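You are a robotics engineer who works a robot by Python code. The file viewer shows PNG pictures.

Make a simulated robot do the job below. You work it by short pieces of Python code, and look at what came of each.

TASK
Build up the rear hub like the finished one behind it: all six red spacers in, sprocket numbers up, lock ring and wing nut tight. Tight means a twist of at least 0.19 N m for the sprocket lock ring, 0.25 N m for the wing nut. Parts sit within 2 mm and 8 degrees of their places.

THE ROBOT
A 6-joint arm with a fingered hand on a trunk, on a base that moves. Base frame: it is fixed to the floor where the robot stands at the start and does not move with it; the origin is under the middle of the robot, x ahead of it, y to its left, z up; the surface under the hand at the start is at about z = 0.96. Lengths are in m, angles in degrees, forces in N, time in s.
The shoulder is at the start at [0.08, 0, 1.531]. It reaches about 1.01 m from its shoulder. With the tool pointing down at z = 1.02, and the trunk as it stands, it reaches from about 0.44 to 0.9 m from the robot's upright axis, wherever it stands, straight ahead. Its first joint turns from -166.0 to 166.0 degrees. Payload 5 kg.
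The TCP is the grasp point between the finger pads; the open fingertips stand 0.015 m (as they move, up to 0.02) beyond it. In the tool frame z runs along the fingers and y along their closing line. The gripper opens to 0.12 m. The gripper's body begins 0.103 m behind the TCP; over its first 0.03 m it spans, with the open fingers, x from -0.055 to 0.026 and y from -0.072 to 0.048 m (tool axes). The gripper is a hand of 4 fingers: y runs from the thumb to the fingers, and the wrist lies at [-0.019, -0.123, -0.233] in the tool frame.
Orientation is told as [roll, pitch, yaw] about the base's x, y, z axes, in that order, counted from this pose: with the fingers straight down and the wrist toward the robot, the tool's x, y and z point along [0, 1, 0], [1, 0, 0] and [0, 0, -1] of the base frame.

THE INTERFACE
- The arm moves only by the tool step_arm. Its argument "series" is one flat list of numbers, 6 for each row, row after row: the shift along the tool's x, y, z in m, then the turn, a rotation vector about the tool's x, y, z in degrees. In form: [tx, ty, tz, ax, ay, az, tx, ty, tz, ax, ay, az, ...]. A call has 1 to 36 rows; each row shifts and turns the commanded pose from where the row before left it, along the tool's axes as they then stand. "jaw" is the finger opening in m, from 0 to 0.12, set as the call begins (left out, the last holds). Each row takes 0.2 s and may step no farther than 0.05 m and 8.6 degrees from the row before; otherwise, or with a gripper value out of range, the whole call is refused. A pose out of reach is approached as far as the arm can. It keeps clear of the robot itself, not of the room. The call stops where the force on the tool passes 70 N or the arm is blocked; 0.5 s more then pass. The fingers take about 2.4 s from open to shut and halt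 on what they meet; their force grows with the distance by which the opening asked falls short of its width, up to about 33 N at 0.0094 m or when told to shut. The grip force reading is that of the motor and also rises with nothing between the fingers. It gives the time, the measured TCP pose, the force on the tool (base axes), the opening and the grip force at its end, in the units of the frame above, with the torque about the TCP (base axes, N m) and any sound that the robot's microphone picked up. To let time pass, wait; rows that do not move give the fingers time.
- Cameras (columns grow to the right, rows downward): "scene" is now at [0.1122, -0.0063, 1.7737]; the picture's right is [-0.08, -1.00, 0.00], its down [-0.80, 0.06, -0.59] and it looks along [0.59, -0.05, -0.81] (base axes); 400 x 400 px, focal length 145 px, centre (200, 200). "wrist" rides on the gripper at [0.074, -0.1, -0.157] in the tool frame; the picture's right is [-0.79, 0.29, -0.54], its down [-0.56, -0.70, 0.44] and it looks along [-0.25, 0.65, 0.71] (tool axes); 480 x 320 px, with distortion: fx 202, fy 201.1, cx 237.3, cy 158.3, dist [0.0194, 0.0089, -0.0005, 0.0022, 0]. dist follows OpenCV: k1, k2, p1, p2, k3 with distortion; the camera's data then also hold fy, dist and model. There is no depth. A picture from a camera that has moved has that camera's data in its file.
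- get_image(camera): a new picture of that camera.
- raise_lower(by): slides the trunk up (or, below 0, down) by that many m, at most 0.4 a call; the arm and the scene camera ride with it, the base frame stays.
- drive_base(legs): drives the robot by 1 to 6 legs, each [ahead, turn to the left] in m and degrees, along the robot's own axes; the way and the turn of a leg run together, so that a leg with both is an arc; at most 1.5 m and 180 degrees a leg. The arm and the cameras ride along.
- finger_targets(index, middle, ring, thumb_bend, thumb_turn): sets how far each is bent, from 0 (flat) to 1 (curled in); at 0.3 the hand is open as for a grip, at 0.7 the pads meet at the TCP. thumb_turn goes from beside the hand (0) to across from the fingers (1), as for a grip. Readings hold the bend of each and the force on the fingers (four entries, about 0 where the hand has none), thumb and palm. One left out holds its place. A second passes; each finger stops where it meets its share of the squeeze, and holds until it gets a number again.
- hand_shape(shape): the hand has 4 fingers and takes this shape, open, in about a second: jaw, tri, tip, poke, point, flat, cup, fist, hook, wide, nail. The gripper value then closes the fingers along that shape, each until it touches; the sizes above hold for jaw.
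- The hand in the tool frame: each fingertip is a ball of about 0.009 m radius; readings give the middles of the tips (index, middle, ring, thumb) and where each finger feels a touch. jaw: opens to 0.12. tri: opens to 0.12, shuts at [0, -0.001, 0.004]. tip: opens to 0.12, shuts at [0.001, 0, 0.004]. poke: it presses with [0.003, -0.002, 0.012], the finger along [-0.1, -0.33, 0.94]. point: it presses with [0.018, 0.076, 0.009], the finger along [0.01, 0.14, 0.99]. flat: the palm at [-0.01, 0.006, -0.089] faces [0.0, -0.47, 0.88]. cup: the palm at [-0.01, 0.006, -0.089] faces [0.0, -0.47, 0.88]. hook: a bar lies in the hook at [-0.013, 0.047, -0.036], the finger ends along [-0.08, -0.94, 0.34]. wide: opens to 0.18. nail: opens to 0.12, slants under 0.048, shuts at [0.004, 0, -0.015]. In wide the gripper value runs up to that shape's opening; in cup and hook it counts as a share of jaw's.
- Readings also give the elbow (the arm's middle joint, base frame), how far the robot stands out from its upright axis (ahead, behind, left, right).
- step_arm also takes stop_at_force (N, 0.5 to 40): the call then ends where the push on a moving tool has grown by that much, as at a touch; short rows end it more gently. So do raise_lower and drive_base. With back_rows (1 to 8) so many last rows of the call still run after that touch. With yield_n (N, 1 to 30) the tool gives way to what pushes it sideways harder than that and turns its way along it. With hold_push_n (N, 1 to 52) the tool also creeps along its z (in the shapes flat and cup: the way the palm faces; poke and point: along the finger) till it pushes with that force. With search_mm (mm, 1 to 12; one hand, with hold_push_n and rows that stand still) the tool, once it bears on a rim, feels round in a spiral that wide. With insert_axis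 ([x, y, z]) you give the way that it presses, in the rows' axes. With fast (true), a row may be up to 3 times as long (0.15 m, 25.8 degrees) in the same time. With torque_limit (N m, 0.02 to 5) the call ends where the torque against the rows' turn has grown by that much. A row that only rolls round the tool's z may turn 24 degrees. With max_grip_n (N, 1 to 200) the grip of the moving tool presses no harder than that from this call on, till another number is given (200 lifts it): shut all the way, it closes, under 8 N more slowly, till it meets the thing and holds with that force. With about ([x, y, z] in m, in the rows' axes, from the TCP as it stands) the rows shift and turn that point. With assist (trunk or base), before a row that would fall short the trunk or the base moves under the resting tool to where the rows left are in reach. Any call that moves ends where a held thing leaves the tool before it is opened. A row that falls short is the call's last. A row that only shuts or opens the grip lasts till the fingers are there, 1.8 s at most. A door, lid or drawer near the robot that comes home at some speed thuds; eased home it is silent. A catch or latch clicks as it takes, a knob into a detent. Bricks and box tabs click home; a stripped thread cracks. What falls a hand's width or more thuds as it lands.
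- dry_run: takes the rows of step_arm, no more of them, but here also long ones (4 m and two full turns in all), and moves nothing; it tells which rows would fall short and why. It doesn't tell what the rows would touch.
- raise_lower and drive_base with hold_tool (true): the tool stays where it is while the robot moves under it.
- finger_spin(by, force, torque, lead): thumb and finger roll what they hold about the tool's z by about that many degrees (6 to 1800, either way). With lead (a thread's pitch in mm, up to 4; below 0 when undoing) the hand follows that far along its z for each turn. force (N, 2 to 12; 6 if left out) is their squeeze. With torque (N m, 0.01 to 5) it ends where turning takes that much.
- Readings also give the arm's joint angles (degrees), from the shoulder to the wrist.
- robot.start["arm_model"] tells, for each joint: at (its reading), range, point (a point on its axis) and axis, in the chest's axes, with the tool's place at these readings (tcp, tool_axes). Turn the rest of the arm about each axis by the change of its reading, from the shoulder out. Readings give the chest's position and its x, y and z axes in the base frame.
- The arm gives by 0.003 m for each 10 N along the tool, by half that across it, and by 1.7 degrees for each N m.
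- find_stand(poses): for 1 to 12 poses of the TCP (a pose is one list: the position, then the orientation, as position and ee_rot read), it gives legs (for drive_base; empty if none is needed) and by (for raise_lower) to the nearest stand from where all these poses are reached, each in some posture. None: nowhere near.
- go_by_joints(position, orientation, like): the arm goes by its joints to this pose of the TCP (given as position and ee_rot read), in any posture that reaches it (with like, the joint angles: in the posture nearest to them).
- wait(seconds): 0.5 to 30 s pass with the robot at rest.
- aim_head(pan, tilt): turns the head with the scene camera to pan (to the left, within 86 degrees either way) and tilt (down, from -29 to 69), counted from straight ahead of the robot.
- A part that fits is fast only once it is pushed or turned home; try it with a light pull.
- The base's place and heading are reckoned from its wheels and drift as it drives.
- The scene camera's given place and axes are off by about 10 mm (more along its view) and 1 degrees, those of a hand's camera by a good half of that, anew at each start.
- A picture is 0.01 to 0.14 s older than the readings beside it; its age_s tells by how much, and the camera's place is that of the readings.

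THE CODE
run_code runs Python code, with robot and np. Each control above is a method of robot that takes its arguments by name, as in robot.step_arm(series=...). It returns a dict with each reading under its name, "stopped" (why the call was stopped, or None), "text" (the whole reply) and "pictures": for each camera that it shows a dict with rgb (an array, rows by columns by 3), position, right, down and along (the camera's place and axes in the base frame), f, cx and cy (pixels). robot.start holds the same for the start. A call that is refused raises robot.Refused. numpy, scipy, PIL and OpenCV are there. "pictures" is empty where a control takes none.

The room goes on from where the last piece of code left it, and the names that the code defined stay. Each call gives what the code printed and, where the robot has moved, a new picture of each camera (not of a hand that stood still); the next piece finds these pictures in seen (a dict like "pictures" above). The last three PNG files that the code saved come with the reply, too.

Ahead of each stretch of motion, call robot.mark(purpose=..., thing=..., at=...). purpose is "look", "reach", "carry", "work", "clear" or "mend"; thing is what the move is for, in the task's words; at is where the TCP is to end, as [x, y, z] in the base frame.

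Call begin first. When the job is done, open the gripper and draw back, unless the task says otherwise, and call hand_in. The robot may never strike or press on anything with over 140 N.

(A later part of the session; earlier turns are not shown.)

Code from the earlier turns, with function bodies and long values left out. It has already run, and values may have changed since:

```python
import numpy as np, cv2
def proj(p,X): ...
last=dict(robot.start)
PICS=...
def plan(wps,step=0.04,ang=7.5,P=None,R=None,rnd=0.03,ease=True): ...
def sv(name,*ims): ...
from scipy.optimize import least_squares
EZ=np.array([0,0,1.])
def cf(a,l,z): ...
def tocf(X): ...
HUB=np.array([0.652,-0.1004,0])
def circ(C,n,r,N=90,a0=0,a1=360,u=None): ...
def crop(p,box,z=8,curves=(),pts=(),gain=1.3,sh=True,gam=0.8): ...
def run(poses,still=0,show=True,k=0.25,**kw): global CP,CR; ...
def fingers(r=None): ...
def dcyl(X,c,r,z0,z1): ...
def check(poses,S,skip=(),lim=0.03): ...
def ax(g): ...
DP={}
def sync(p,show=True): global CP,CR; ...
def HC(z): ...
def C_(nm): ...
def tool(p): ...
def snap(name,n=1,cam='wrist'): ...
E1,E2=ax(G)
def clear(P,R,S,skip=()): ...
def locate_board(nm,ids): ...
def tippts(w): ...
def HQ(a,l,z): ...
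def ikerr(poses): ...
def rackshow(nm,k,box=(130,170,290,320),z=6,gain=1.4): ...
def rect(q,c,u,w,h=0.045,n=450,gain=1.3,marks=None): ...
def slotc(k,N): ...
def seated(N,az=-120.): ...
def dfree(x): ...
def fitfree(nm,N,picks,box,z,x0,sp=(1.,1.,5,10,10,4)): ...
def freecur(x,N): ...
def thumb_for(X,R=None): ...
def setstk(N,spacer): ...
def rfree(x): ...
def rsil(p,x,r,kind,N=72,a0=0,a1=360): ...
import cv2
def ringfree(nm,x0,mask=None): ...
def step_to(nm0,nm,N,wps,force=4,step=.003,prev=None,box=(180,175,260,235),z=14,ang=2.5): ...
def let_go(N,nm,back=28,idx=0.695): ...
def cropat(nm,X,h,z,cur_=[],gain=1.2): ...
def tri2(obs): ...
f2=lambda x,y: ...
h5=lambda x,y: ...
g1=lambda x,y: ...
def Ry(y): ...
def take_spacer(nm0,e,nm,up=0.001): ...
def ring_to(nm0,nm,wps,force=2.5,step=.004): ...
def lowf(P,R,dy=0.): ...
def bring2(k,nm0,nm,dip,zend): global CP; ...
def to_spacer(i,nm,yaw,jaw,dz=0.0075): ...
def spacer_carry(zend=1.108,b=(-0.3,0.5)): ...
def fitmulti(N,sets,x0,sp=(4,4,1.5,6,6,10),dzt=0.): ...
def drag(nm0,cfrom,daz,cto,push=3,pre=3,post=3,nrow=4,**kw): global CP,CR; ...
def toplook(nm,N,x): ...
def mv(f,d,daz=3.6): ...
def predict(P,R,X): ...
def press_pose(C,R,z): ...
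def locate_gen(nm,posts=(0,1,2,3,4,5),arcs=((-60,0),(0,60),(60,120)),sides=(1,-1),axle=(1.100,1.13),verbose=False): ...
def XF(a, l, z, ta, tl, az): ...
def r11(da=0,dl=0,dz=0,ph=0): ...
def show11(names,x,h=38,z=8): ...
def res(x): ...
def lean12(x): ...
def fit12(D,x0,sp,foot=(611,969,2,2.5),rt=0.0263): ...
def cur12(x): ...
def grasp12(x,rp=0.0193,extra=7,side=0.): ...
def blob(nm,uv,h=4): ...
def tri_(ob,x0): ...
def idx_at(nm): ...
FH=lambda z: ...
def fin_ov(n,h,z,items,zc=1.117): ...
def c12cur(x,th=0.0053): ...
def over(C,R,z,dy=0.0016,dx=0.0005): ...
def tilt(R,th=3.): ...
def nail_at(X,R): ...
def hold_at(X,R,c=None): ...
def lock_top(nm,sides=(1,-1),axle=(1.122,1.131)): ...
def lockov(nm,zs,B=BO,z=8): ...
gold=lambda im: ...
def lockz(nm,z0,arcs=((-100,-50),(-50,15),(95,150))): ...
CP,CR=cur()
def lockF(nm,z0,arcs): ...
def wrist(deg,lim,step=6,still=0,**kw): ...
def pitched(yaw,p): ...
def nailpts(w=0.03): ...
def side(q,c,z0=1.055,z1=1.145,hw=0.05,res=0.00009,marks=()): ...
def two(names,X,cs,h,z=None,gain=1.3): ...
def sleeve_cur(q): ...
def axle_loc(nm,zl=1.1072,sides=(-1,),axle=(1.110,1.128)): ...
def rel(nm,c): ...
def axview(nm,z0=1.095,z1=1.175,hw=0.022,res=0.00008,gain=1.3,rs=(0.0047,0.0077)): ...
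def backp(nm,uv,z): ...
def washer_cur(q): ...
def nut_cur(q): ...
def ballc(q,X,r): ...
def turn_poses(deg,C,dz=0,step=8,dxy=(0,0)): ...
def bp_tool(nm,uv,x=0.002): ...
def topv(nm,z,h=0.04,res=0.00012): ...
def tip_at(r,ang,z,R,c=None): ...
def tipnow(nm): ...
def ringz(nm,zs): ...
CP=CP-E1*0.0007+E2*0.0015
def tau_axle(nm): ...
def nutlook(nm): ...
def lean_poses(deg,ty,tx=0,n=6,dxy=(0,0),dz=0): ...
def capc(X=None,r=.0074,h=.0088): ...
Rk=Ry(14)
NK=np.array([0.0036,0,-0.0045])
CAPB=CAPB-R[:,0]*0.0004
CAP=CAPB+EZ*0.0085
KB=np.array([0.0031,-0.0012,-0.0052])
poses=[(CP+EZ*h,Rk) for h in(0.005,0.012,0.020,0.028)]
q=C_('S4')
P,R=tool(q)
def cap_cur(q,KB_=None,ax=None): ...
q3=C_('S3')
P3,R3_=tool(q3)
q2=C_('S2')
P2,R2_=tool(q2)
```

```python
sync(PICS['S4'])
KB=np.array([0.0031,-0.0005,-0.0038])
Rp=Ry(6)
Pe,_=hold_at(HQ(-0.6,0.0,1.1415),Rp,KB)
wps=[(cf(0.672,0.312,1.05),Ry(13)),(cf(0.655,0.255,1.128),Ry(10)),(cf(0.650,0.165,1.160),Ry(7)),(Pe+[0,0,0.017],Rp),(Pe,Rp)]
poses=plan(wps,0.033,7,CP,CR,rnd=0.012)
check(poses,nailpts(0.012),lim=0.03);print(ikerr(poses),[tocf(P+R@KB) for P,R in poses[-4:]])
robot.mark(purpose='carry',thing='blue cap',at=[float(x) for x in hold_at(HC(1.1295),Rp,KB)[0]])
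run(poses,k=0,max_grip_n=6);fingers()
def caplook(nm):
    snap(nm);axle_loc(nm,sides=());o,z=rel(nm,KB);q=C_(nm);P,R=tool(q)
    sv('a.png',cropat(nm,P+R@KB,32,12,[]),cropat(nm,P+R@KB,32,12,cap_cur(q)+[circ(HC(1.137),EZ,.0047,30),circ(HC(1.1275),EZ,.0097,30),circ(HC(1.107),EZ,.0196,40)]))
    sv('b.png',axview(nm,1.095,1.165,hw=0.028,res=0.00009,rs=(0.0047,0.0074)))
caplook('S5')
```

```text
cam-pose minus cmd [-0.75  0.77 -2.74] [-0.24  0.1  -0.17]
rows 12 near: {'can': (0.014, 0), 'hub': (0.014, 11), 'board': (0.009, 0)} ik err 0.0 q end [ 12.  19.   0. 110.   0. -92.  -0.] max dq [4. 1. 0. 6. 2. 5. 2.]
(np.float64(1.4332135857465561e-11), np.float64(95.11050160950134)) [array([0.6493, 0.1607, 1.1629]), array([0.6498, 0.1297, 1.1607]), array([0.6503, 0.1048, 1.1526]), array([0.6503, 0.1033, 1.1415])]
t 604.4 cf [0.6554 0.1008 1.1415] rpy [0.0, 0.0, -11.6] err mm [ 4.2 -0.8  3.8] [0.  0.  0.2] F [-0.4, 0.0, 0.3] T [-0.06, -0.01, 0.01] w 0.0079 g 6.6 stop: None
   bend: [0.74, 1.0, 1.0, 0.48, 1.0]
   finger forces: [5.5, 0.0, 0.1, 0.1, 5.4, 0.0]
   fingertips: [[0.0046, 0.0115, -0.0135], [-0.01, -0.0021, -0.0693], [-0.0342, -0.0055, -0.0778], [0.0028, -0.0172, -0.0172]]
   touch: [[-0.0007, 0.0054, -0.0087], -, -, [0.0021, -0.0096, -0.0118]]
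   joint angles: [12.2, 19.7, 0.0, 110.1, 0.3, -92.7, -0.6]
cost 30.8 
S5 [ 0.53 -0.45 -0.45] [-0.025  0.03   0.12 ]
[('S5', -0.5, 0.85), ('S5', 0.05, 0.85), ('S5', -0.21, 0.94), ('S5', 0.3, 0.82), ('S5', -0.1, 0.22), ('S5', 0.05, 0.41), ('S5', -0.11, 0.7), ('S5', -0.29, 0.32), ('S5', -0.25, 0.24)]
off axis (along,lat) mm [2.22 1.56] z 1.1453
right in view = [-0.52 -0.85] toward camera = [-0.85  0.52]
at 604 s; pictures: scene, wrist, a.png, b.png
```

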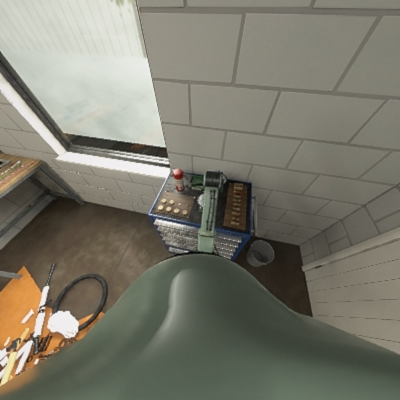

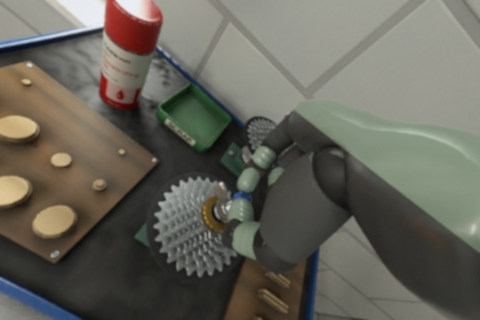

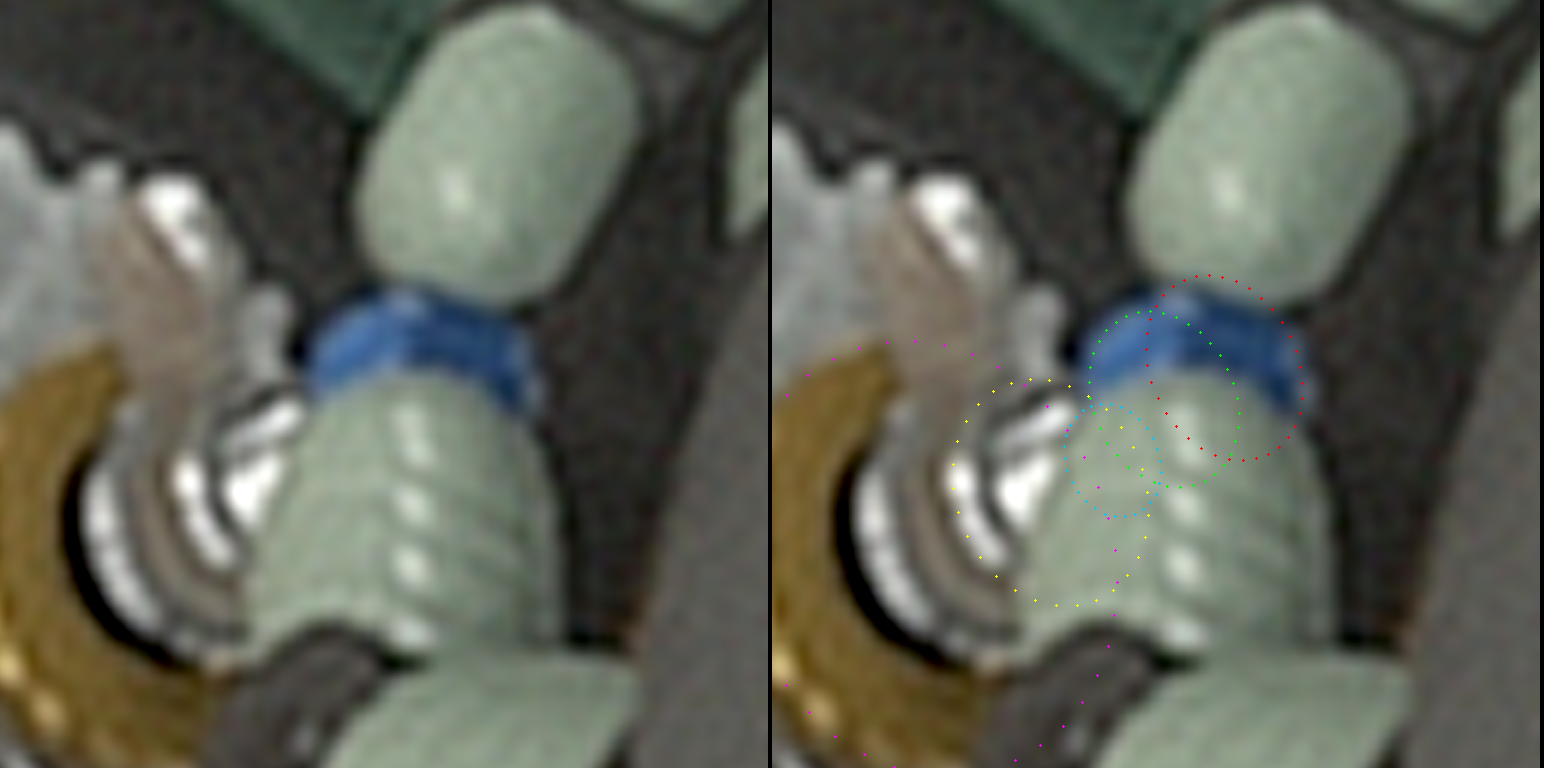

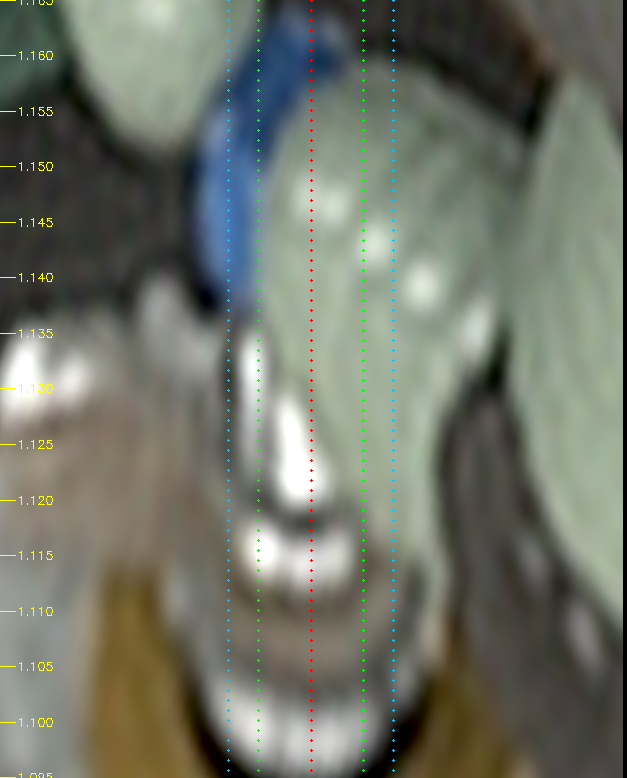

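```python
snap('S5b',n=6);DP['S5b']=DP['S5']
def big(nm,cur_=False,gain=1.5,z=24):
    q=C_(nm);return crop(q,(229,181,257,207),z,cap_cur(q) if cur_ else [],gain=gain)
sv('a.png',np.vstack([np.hstack([big('S3'),big('S4'),big('S5b',gain=2)]),np.hstack([big('S3',1),big('S4',1),big('S5b',1,gain=2)])]))
def blue(nm,z=24):
    im=crop(C_(nm),(229,181,257,207),z,[],gain=1.0).astype(float);b=(im[...,2]-im[...,0])/(im.sum(2)+30)
    return cv2.applyColorMap(np.clip(b*800+60,0,255).astype(np.uint8),cv2.COLORMAP_JET)
sv('b.png',blue('S3'),blue('S4'),blue('S5b'))
```

```text
at 604 s; pictures: none, as the robot has not moved
```

```python
sv('a.png',np.vstack([np.hstack([big('S3',z=18),big('S4',z=18),big('S5b',gain=2,z=18)]),np.hstack([big('S3',1,z=18),big('S4',1,z=18),big('S5b',1,gain=2,z=18)])]))
sv('b.png',blue('S3',18),blue('S4',18),blue('S5b',18))
```

```text
at 604 s; pictures: a.png, b.png
```

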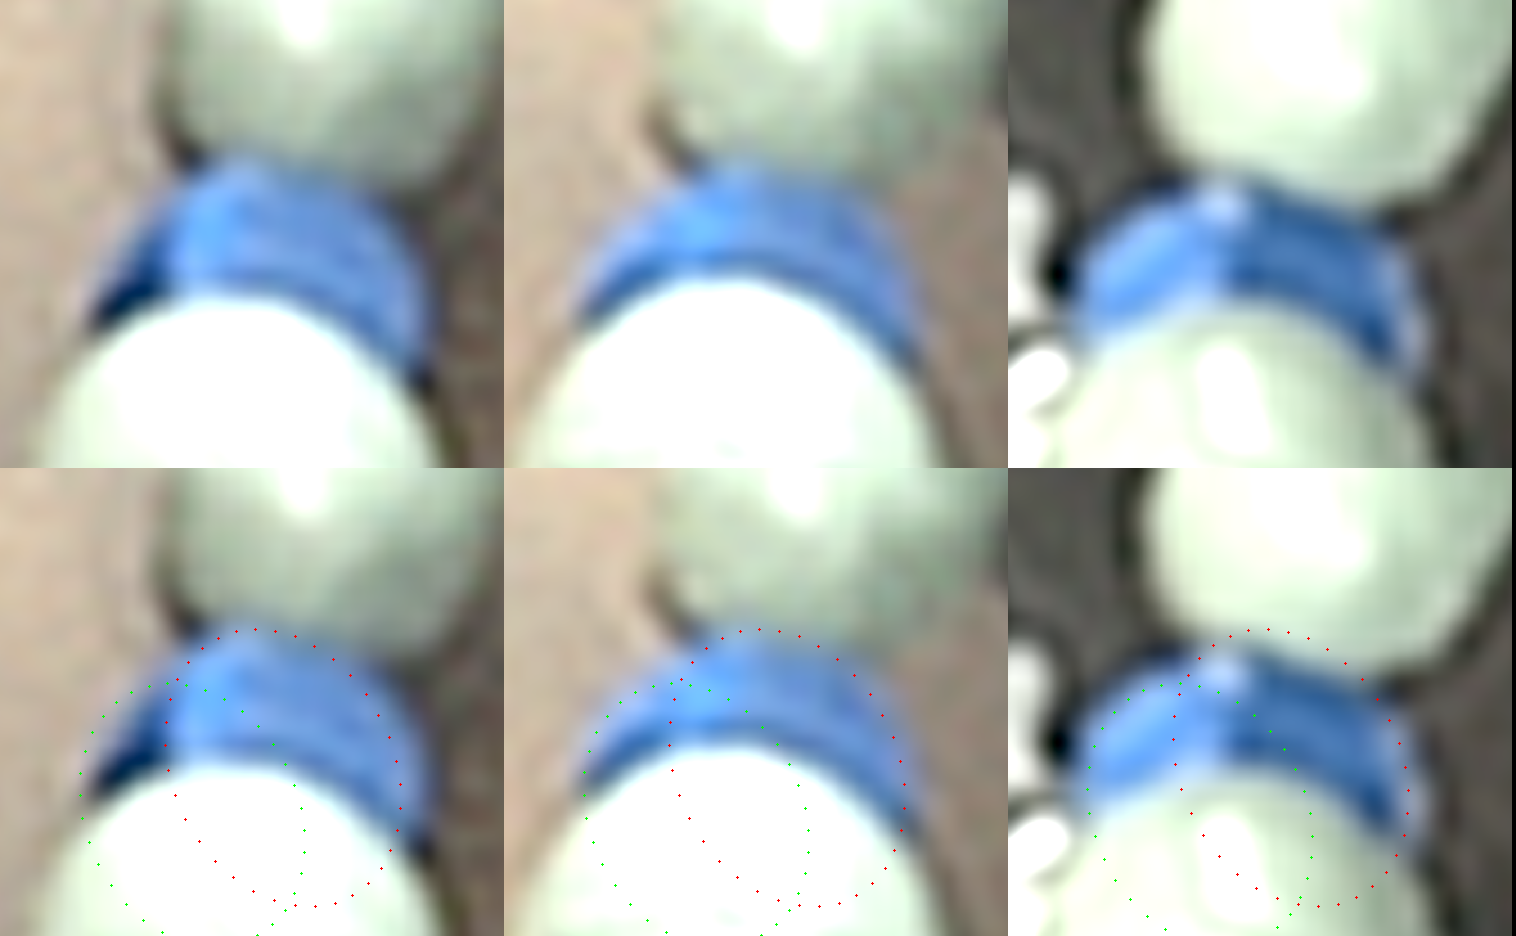

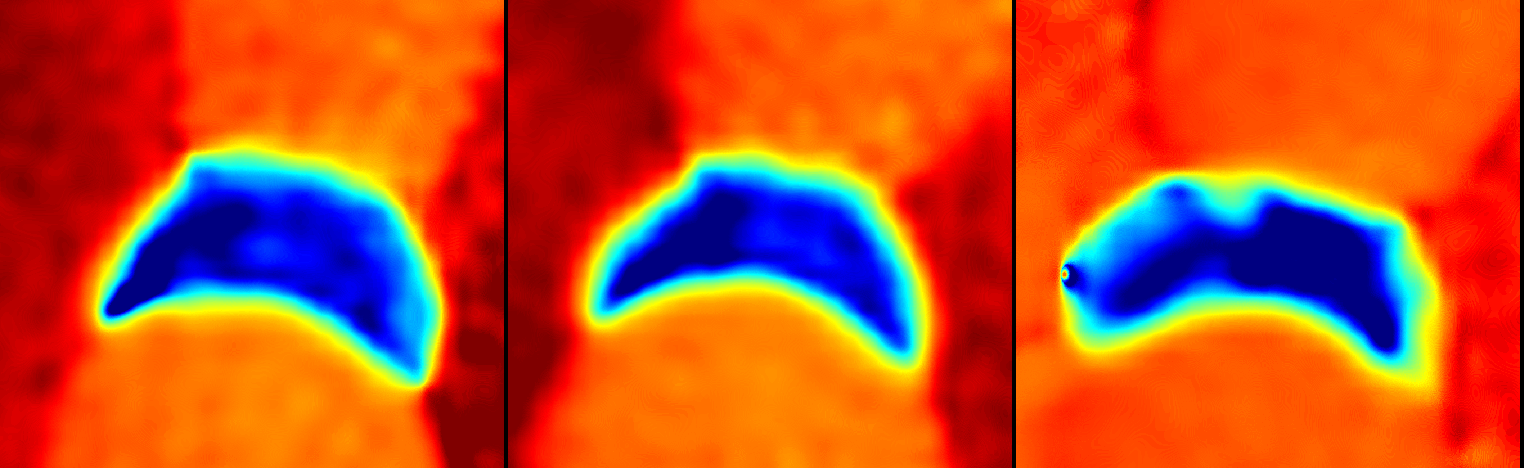

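```python
from scipy.ndimage import map_coordinates,gaussian_filter
def cap_edges(nm,cen,angs):
    im=PICS[nm]['rgb'].astype(float);b=im[...,2]-im[...,0]*0.5-im[...,1]*0.5
    out=[]
    for a in angs:
        d=np.array([np.cos(np.radians(a)),np.sin(np.radians(a))]);rr=np.arange(4,16,0.05)
        v=map_coordinates(b,[cen[1]+rr*d[1],cen[0]+rr*d[0]],order=3);g=np.gradient(gaussian_filter(v,6));k=np.argmin(g);out.append(cen+rr[k]*d)
    return np.array(out)
from scipy.spatial import ConvexHull
def cap_sil(q,b,ax,sh):
    pts=np.vstack([proj(q,circ(b+ax*z,ax,r,90)) for z,r in((0,sh[0]),(sh[2]-0.0015,sh[1]),(sh[2],sh[1]-0.001))]);return ConvexHull(pts).equations
def sdist(eq,p): return (p@eq[:,:2].T+eq[:,2]).max(1)
E={}
for nm,X,an in(('S1',CAPB,np.r_[140:370:8]),('S2',CAPB,np.r_[180:375:8])):
    q=C_(nm);E[nm]=cap_edges(nm,proj(q,X+EZ*.004),an)
def f(v): return np.concatenate([sdist(cap_sil(C_(nm),CAPB+np.r_[v[3:5],0],EZ,v[:3]),E[nm]) for nm in('S1','S2')]+[[(v[2]-0.0087)/0.001*0.3]])
o=least_squares(f,[.0072,.0074,.0087,0,0],x_scale=.001,diff_step=None,loss='soft_l1',f_scale=.3);SH=o.x[:3];print(o.x*1000,np.std(o.fun))
ims=[]
for nm in('S3','S4','S5b'):
    q=C_(nm);P,R=tool(q);e=cap_edges(nm,proj(q,P+R@(KB-[0,0,.004])),np.r_[188:232:4,-28:20:4])
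    for tl in(0.3,8):
        def g(v):
            ax=R@np.array([v[3],v[4],-1]);ax/=np.linalg.norm(ax)
            return np.r_[sdist(cap_sil(q,P+R@v[:3],ax,SH),e),(v[1]+v[4]*.006+0.0004)/0.0005*.3,v[3:]/np.radians(tl)*.3]
        o=least_squares(g,np.r_[KB,0,0],x_scale=[.001]*3+[.1]*2,loss='soft_l1',f_scale=.3);print(nm,tl,(o.x[:3]*1000).round(2),np.degrees(o.x[3:]).round(1),np.std(o.fun).round(2))
    ax=np.array([o.x[3],o.x[4],-1]);ax/=np.linalg.norm(ax)
    ims.append(crop(q,(229,181,257,207),18,cap_cur(q,o.x[:3],ax),pts=e,gain=1.6))
sv('a.png',*ims)
```

```text
[ 7.2437  7.8126  9.5945 -0.7232 -0.3584] 0.1797800279392354
S3 0.3 [ 2.92 -1.3  -5.78] [0. 0.] 0.25
S3 8 [ 3.49 -2.73 -6.94] [ 0.1 15.2] 0.23
S4 0.3 [ 4.52 -2.51 -6.99] [-0.  0.] 0.37
S4 8 [ 4.89 -3.35 -7.49] [-2.8 10.1] 0.35
S5b 0.3 [ 3.48 -0.8  -4.06] [-0.  0.] 0.23
S5b 8 [ 3.93 -1.92 -4.8 ] [-1.7 11.7] 0.22
at 604 s; pictures: a.png
```

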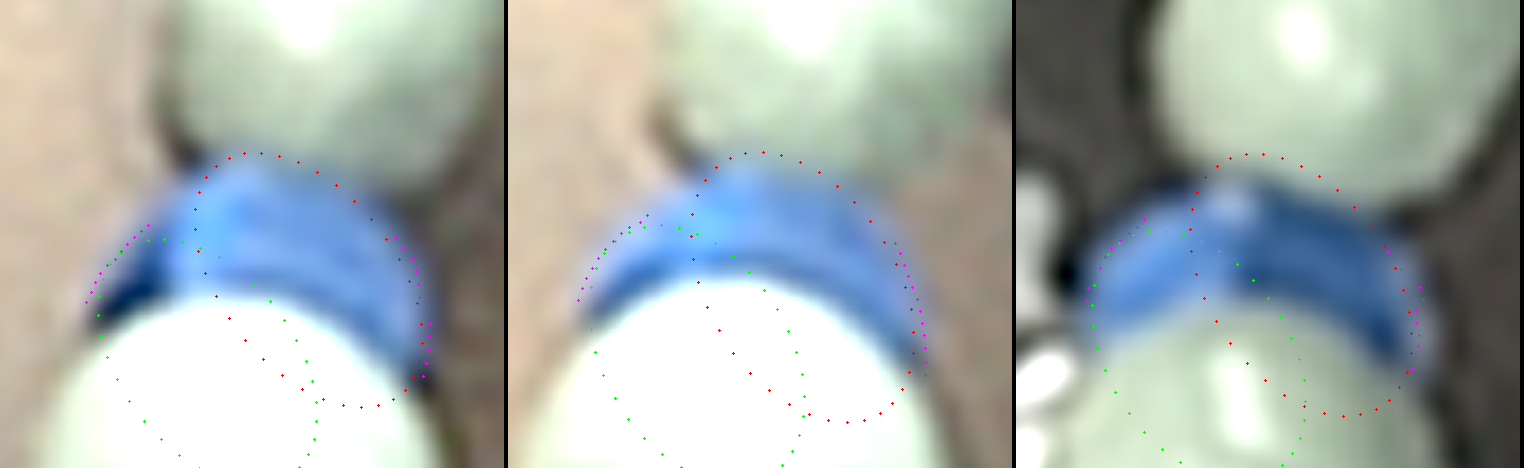

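```python
KB=np.array([0.0034,-0.0008,-0.004])
sync(PICS['S5'])
run([hold_at(HQ(0.9,0.8,1.1425),Rp,KB),hold_at(HQ(0.4,0.5,1.1405),Rp,KB),hold_at(HQ(0.4,0.5,1.1395),Rp,KB)],k=0,stop_at_force=1.8);fingers()
caplook('S6')
```

```text
cam-pose minus cmd [3.18 0.61 3.83] [-0.13 -0.05  0.31]
t 605.5 cf [0.6511 0.0995 1.1343] rpy [0.4, 0.1, -11.9] err mm [-1.5 -0.5 -1.2] [ 0.4  0.  -0.1] F [-0.3, -0.2, -0.1] T [0.02, 0.01, -0.04] w 0.0079 g 6.5 stop: None
   bend: [0.74, 1.0, 1.0, 0.48, 1.0]
   finger forces: [5.4, 0.0, 0.1, 0.1, 5.4, 0.1]
   fingertips: [[0.0046, 0.0115, -0.0135], [-0.01, -0.0021, -0.0693], [-0.0342, -0.0055, -0.0778], [0.0028, -0.0172, -0.0172]]
   touch: [[0.0011, 0.0056, -0.0092], -, -, [0.0012, -0.0094, -0.0114]]
   joint angles: [12.5, 18.9, 0.0, 110.0, 0.6, -91.9, -0.3]
Traceback (most recent call last):
  File "code287", line 15, in axle_loc
    for it in range(3): extract();solve([],[nm],sp=0.0009,sr=0.1,verbose=it==2)
                        ~~~~~~~^^
  File "code22", line 69, in extract
    o['pts']=edges(p,o['fn'](p,G),o['pol'],o['w'],o['ch'],o['thr'],inside=o['ins'](G))
                     ~~~~~~~^^^^^
  File "code287", line 14, in <lambda>
    for i in range(6): add(nm,lambda p,g,i=i:circ(np.r_[spc(g,i),g['spz']],EZ,g['spr'],30),-1,lambda g,i=i:np.r_[spc(g,i),0.981],lambda im:im[...,1],4,2)
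                                                        ~~~^^^^^
  File "code71", line 5, in spc
    a,l=IDX[i];e1,e2=ax(g);return (e1*(g['sa']+a*g['sda'])+e2*(g['sl']+l*g['sdl']))[:2]
                     ~~^^^
TypeError: 'numpy.ndarray' object is not callable
at 605 s; pictures: scene, wrist
```

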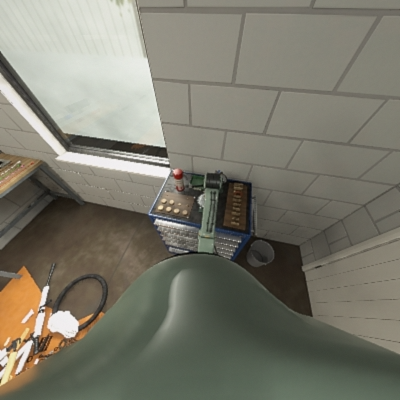

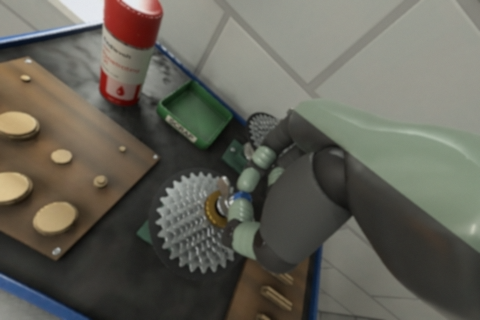

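```python
def ax(g):
    a=np.radians(g['yaw']);return np.array([np.cos(a),np.sin(a),0]),np.array([-np.sin(a),np.cos(a),0])
caplook('S6')
```

```text
cost 25.0 
S6 [ 0.36 -0.84 -0.32] [-0.033  0.006  0.049]
[('S6', -0.4, 0.56), ('S6', -0.1, 0.73), ('S6', -0.31, 0.88), ('S6', 0.2, 0.75), ('S6', 0.0, 0.19), ('S6', 0.1, 0.25), ('S6', -0.4, 0.67), ('S6', -0.2, 0.28), ('S6', -0.25, 0.26)]
off axis (along,lat) mm [-0.93 -0.42] z 1.1382
right in view = [-0.5  -0.87] toward camera = [-0.87  0.5 ]
at 605 s; pictures: a.png, b.png
```

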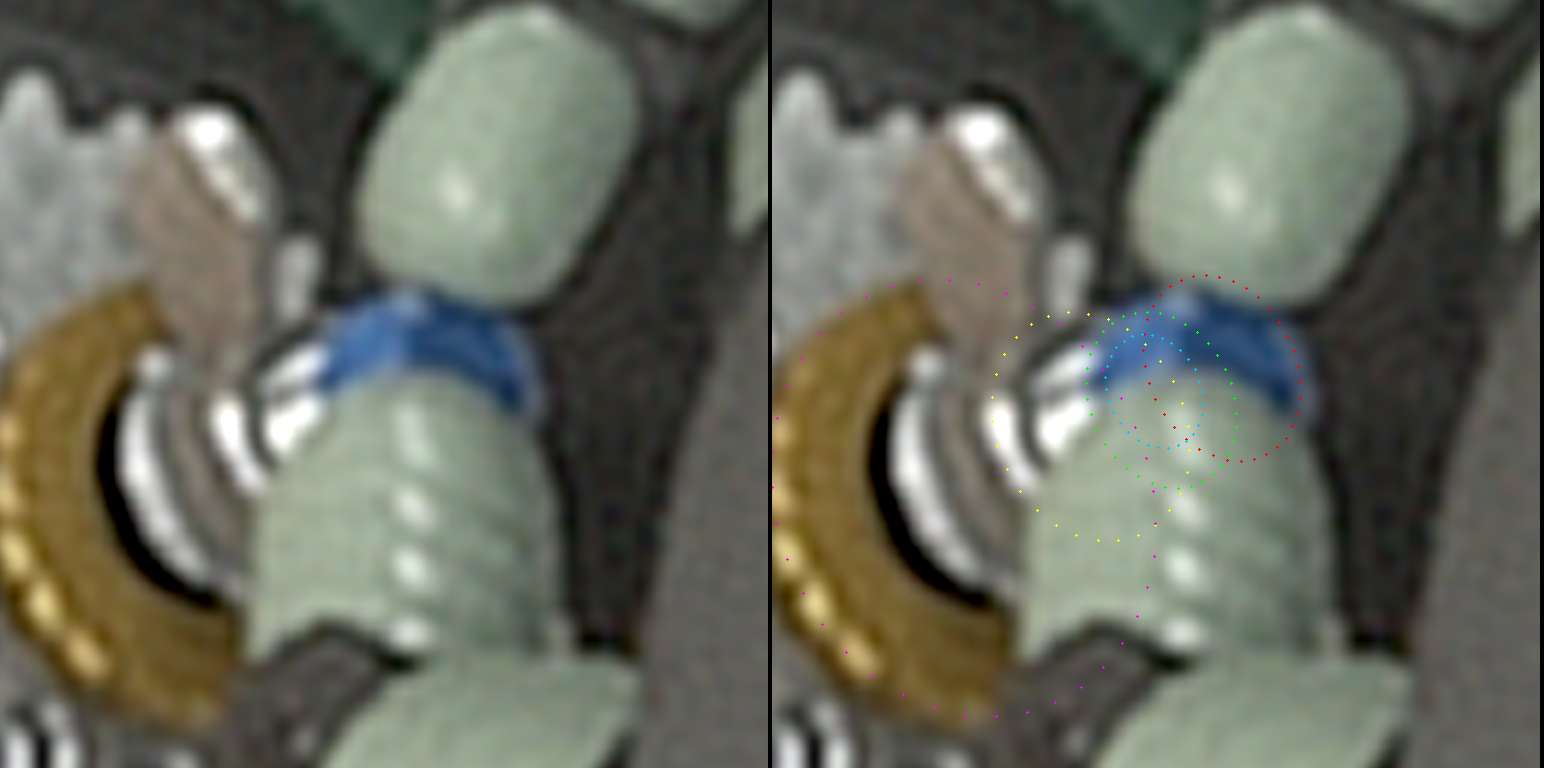

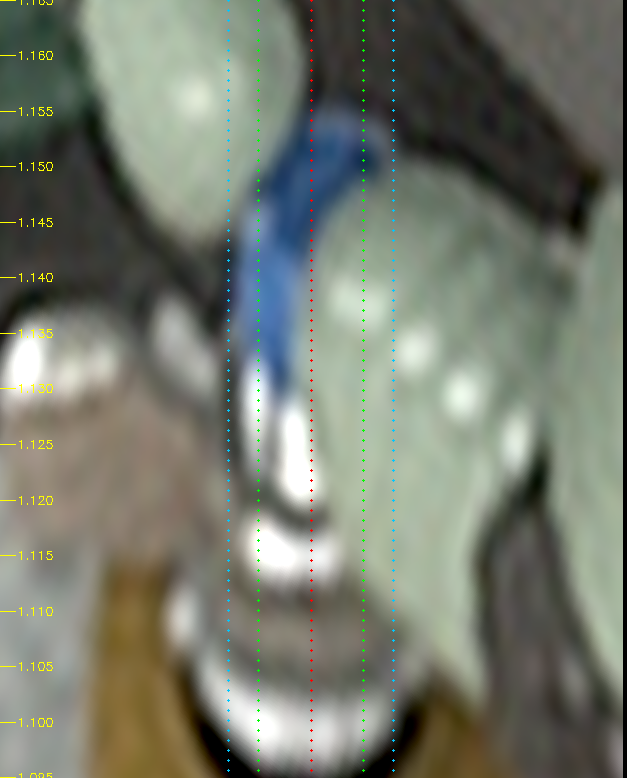

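```python
sync(PICS['S6'])
poses=[hold_at(HQ(0.15,0.3,1.1382),Rp,KB)]*2+[hold_at(HQ(0.1,0.35,z),Rp,KB) for z in np.arange(1.1372,1.1285,-0.001)]
run(poses,k=0,stop_at_force=1.8);fingers()
caplook('S7')
```

```text
cam-pose minus cmd [-1.55 -0.45 -1.34] [ 0.26 -0.   -0.06]
t 607.9 cf [0.6538 0.0994 1.1283] rpy [-0.2, 0.1, -11.9] err mm [ 1.3 -1.4  3.1] [-0.2  0.1 -0.1] F [-0.5, 0.5, 0.1] T [0.0, -0.01, -0.01] w 0.0082 g 3.5 stop: stopped in row 9: the force on the tool changed by as much as was asked; the commanded pose now lies on the row's line, as far along as the tool got
   bend: [0.74, 0.97, 0.99, 0.48, 1.0]
   finger forces: [3.2, 0.0, 0.1, 0.0, 3.3, 0.0]
   fingertips: [[0.0053, 0.0119, -0.0145], [-0.0114, -0.0039, -0.064], [-0.0324, -0.0065, -0.072], [0.0022, -0.0177, -0.0164]]
   touch: [[0.002, 0.005, -0.0083], -, -, [0.0034, -0.0107, -0.0116]]
   joint angles: [12.2, 18.5, 0.0, 109.2, 0.0, -90.7, -0.4]
cost 26.1 
S7 [-0.55 -0.14 -0.77] [0.021 0.074 0.114]
[('S7', -0.4, 0.87), ('S7', -0.09, 0.83), ('S7', -0.25, 0.81), ('S7', 0.21, 0.39), ('S7', 0.01, 0.2), ('S7', 0.11, 0.37), ('S7', -0.21, 0.63), ('S7', -0.3, 0.33), ('S7', -0.29, 0.23)]
off axis (along,lat) mm [0.74 0.22] z 1.1311
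right in view = [-0.51 -0.86] toward camera = [-0.86  0.51]
at 608 s; pictures: scene, wrist, a.png, b.png
```

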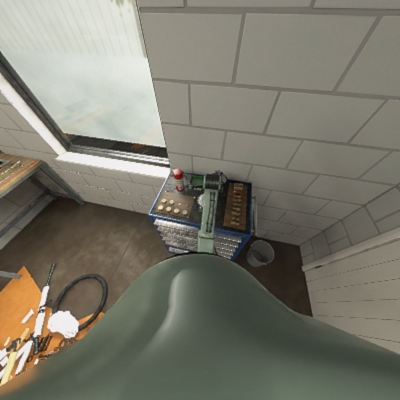

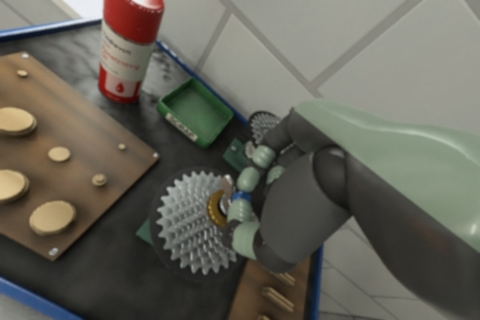

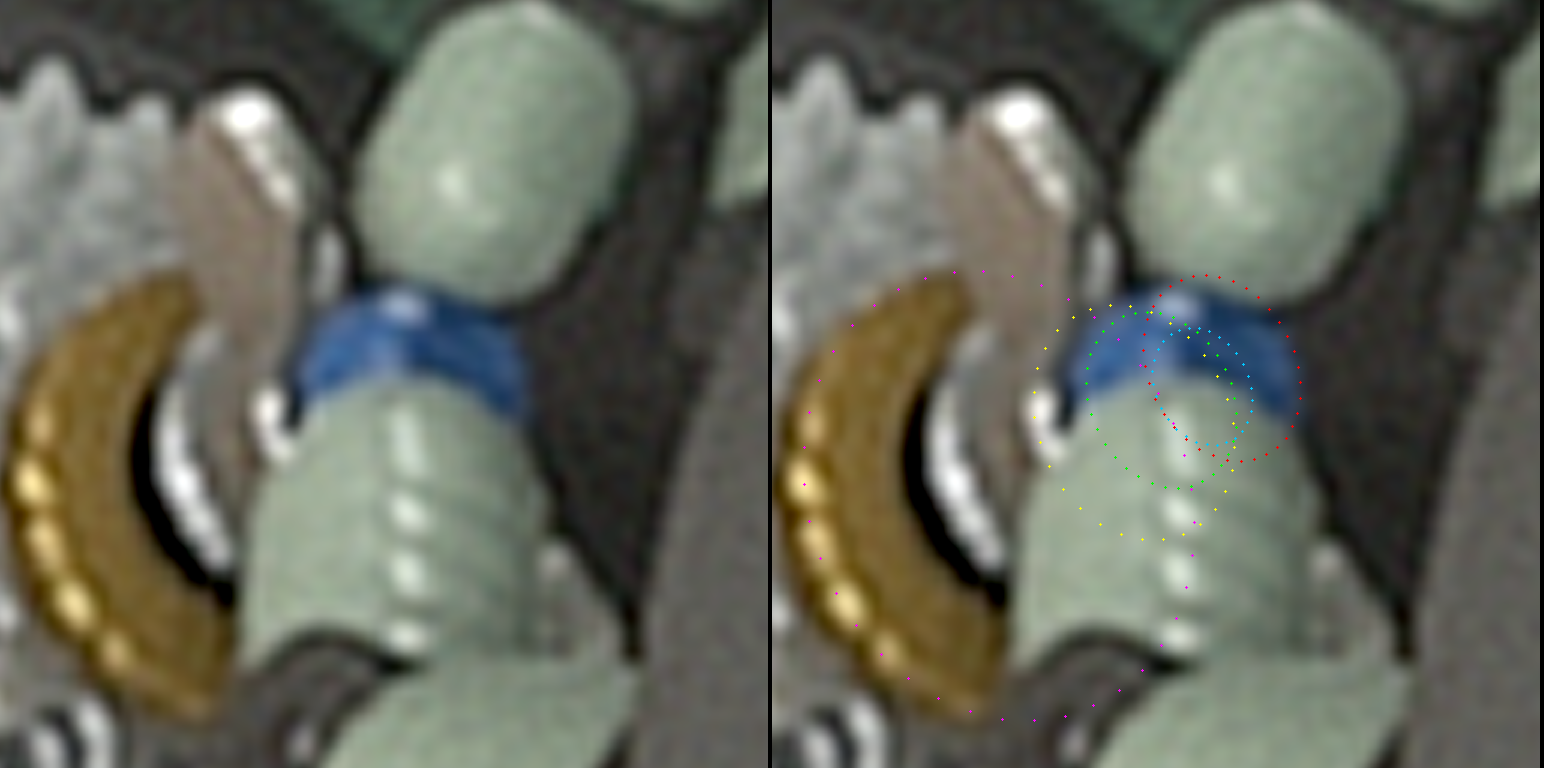

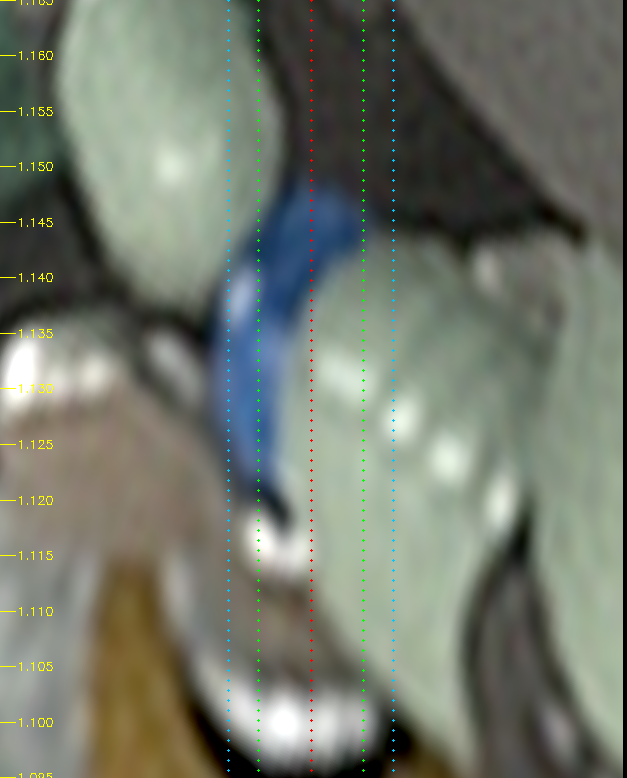

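```python
print([l for l in last['text'].split('\n') if 'sound' in l.lower() or 'heard' in l.lower() or 'click' in l.lower()])
sync(PICS['S7'])
robot.mark(purpose='work',thing='blue cap',at=[float(x) for x in CP-EZ*0.002])
poses=[(CP-EZ*h-E1*0.0003,Rp) for h in(0.0008,0.0016,0.0024,0.0032,0.004)]
r=run(poses,k=0,stop_at_force=6,jaw=0,max_grip_n=8);fingers()
caplook('S8')
```

```text
[]
cam-pose minus cmd [-0.74  1.1  -1.15] [-0.02 -0.06  0.04]
t 609.2 cf [0.6523 0.0996 1.1276] rpy [0.3, -0.1, -11.9] err mm [-0.4 -0.5  4.5] [ 0.3 -0.2 -0.1] F [3.0, 0.2, 3.2] T [-0.02, 0.03, -0.02] w 0.0084 g 8.0 stop: None
   bend: [0.74, 1.0, 1.0, 0.48, 1.0]
   finger forces: [9.6, 0.0, 0.0, 0.0, 7.5, 0.0]
   fingertips: [[0.0053, 0.0119, -0.0145], [-0.0109, -0.0032, -0.0695], [-0.0326, -0.0047, -0.0765], [0.0023, -0.0168, -0.0175]]
   touch: [[0.0017, 0.0048, -0.0089], -, -, [0.0016, -0.0101, -0.0114]]
   joint angles: [12.4, 18.3, 0.0, 109.3, 0.5, -90.5, -0.3]
cost 27.2 
S8 [-1.01  0.26 -0.84] [0.036 0.095 0.13 ]
[('S8', -0.19, 0.62), ('S8', 0.06, 0.97), ('S8', -0.3, 0.66), ('S8', 0.16, 0.81), ('S8', -0.1, 0.23), ('S8', 0.19, 0.37), ('S8', -0.22, 0.68), ('S8', -0.15, 0.37), ('S8', -0.51, 0.23)]
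off axis (along,lat) mm [-0.28  0.1 ] z 1.1294
right in view = [-0.5  -0.87] toward camera = [-0.87  0.5 ]
at 609 s; pictures: scene, wrist, a.png, b.png
```

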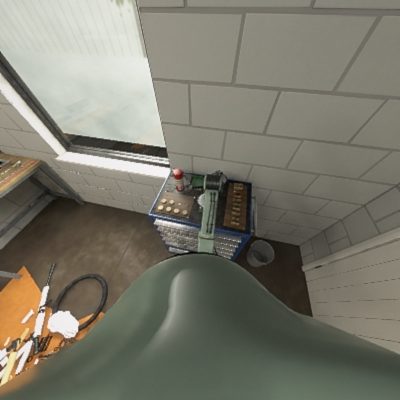

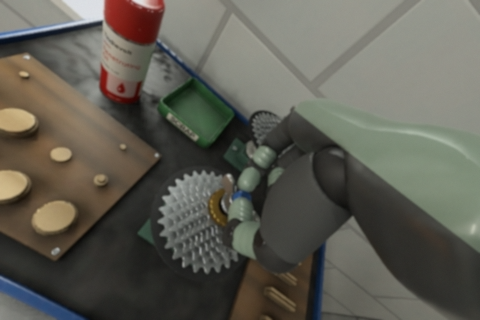

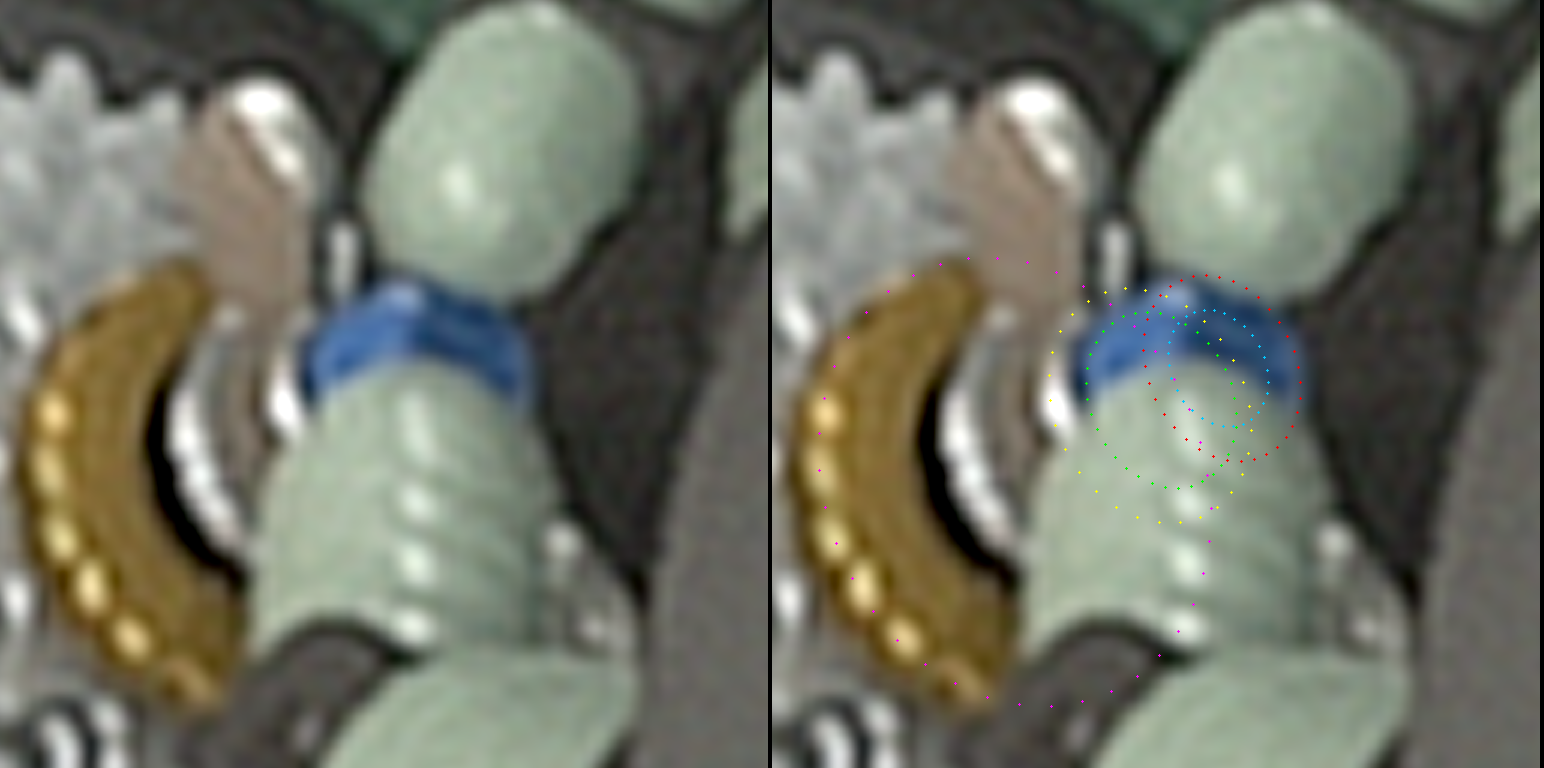

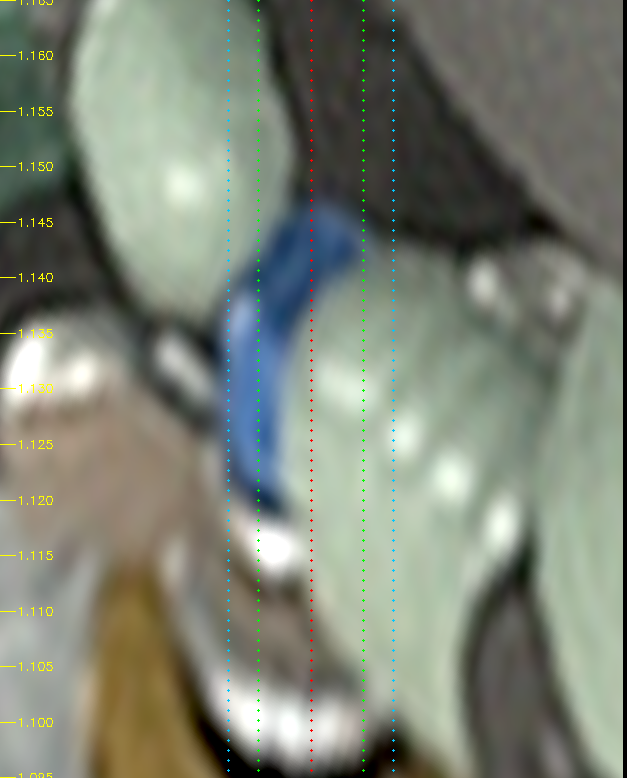

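```python
sync(PICS['S8'])
r=run([(CP+np.array([0.0006,0,0]),Rp)],still=6,k=0,hold_push_n=10);fingers()
print([l for l in last['text'].split('\n') if 'sound' in l.lower() or 'heard' in l.lower() or 'click' in l.lower() or 'mean' in l])
caplook('S9')
```

```text
cam-pose minus cmd [-0.71  0.15  2.21] [ 0.34 -0.11 -0.08]
t 611.0 cf [0.6526 0.1003 1.1245] rpy [-0.4, -0.4, -12.0] err mm [ 0.2 -0.  -0.9] [-0.5 -0.3 -0.2] F [1.1, 0.5, 9.9] T [-0.02, 0.01, -0.03] w 0.0104 g 7.6 stop: None
   bend: [0.75, 1.0, 1.0, 0.48, 1.0]
   finger forces: [10.5, 0.1, 0.1, 0.0, 10.4, 0.0]
   fingertips: [[0.0051, 0.0116, -0.0147], [-0.0109, -0.0032, -0.0695], [-0.0326, -0.0047, -0.0765], [0.0025, -0.0179, -0.0176]]
   touch: [[0.0011, 0.0045, -0.0103], -, -, [0.0023, -0.0117, -0.0126]]
   joint angles: [12.2, 18.0, 0.0, 109.0, 0.0, -89.6, -0.4]
   heard: snap
['mean force: [1.17, 0.37, 8.27]', 'heard: snap']
cost 28.2 
S9 [-0.59  0.25 -0.8 ] [0.067 0.039 0.071]
[('S9', -0.51, 0.35), ('S9', 0.29, 0.91), ('S9', -0.24, 0.62), ('S9', 0.19, 0.71), ('S9', -0.21, 0.28), ('S9', 0.3, 0.45), ('S9', -0.39, 0.65), ('S9', -0.26, 0.31), ('S9', -0.3, 0.36)]
off axis (along,lat) mm [0.36 0.34] z 1.1273
right in view = [-0.51 -0.86] toward camera = [-0.86  0.51]
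at 611 s; pictures: scene, wrist, a.png, b.png
```

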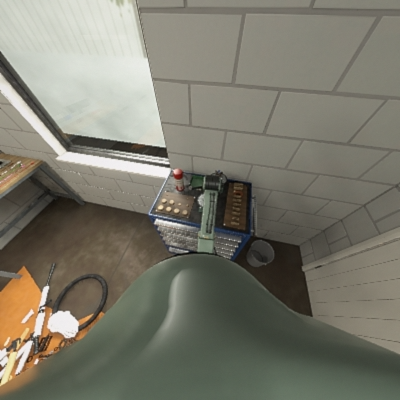

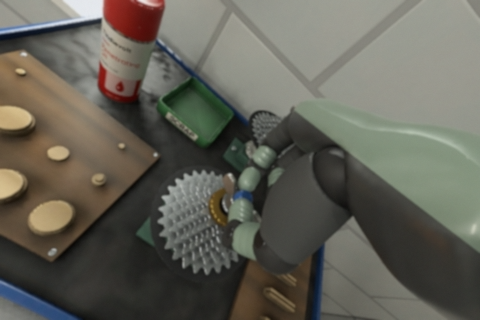

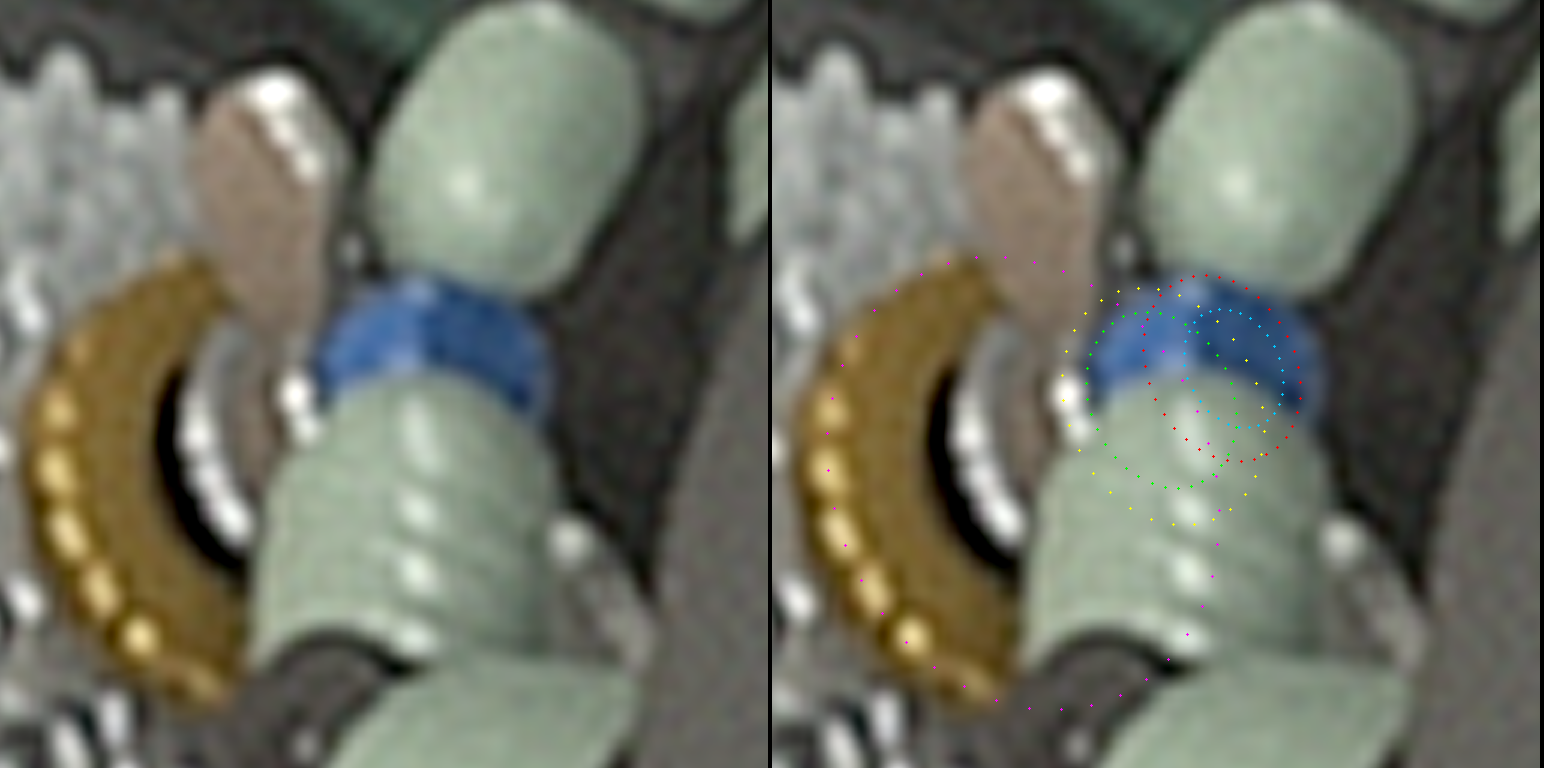

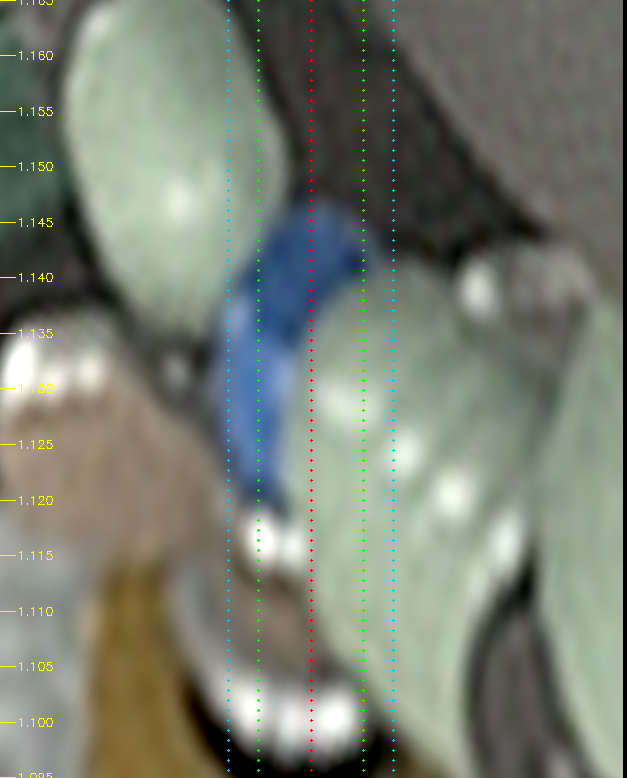

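```python
sync(PICS['S9'])
P0=CP.copy();Pend=cf(0.535,0.055,1.185);Rend=Ry(-8)
first=[(P0+EZ*0.003,Rp),(P0+EZ*0.009,Rp),(P0+EZ*0.022,Rp),(P0+EZ*0.04,Rp)]
poses=first+plan([(P0+EZ*0.06-E1*0.018-E2*0.006,Ry(4)),(Pend,Rend)],0.03,7,*first[-1],rnd=0.012)
print(ikerr(poses))
S=tippts(0.08)
for P,R in poses[3:]:
    X=P+S[:,:3]@R.T;print(tocf(P),(dcyl(X,HUB,0.027,1.1,1.14)-S[:,3]).min().round(3),{k:round(float(v),3) for k,v in clear(P,R,S).items() if v<0.04})
print(predict(Pend,Rend,np.array([HC(1.14),HC(1.06),FH(1.14),FH(1.06)])))
```

```text
cam-pose minus cmd [-0.14  0.02 -1.14] [ 0.09 -0.05  0.12]
(np.float64(3.3544870313749522e-12), np.float64(107.77161526551319))
[0.6524 0.1003 1.1634] 0.018 {'hub': 0.04}
[0.6419 0.0968 1.175 ] 0.024 {}
[0.62   0.0886 1.1836] 0.03 {}
[0.595  0.0787 1.184 ] 0.031 {}
[0.57   0.0688 1.1844] 0.037 {}
[0.545  0.059  1.1848] 0.051 {}
[0.535 0.055 1.185] 0.059 {}
[[208. 124.]
 [187. 150.]
 [252.  67.]
 [232.  93.]]
at 611 s; pictures: none, as the robot has not moved
```

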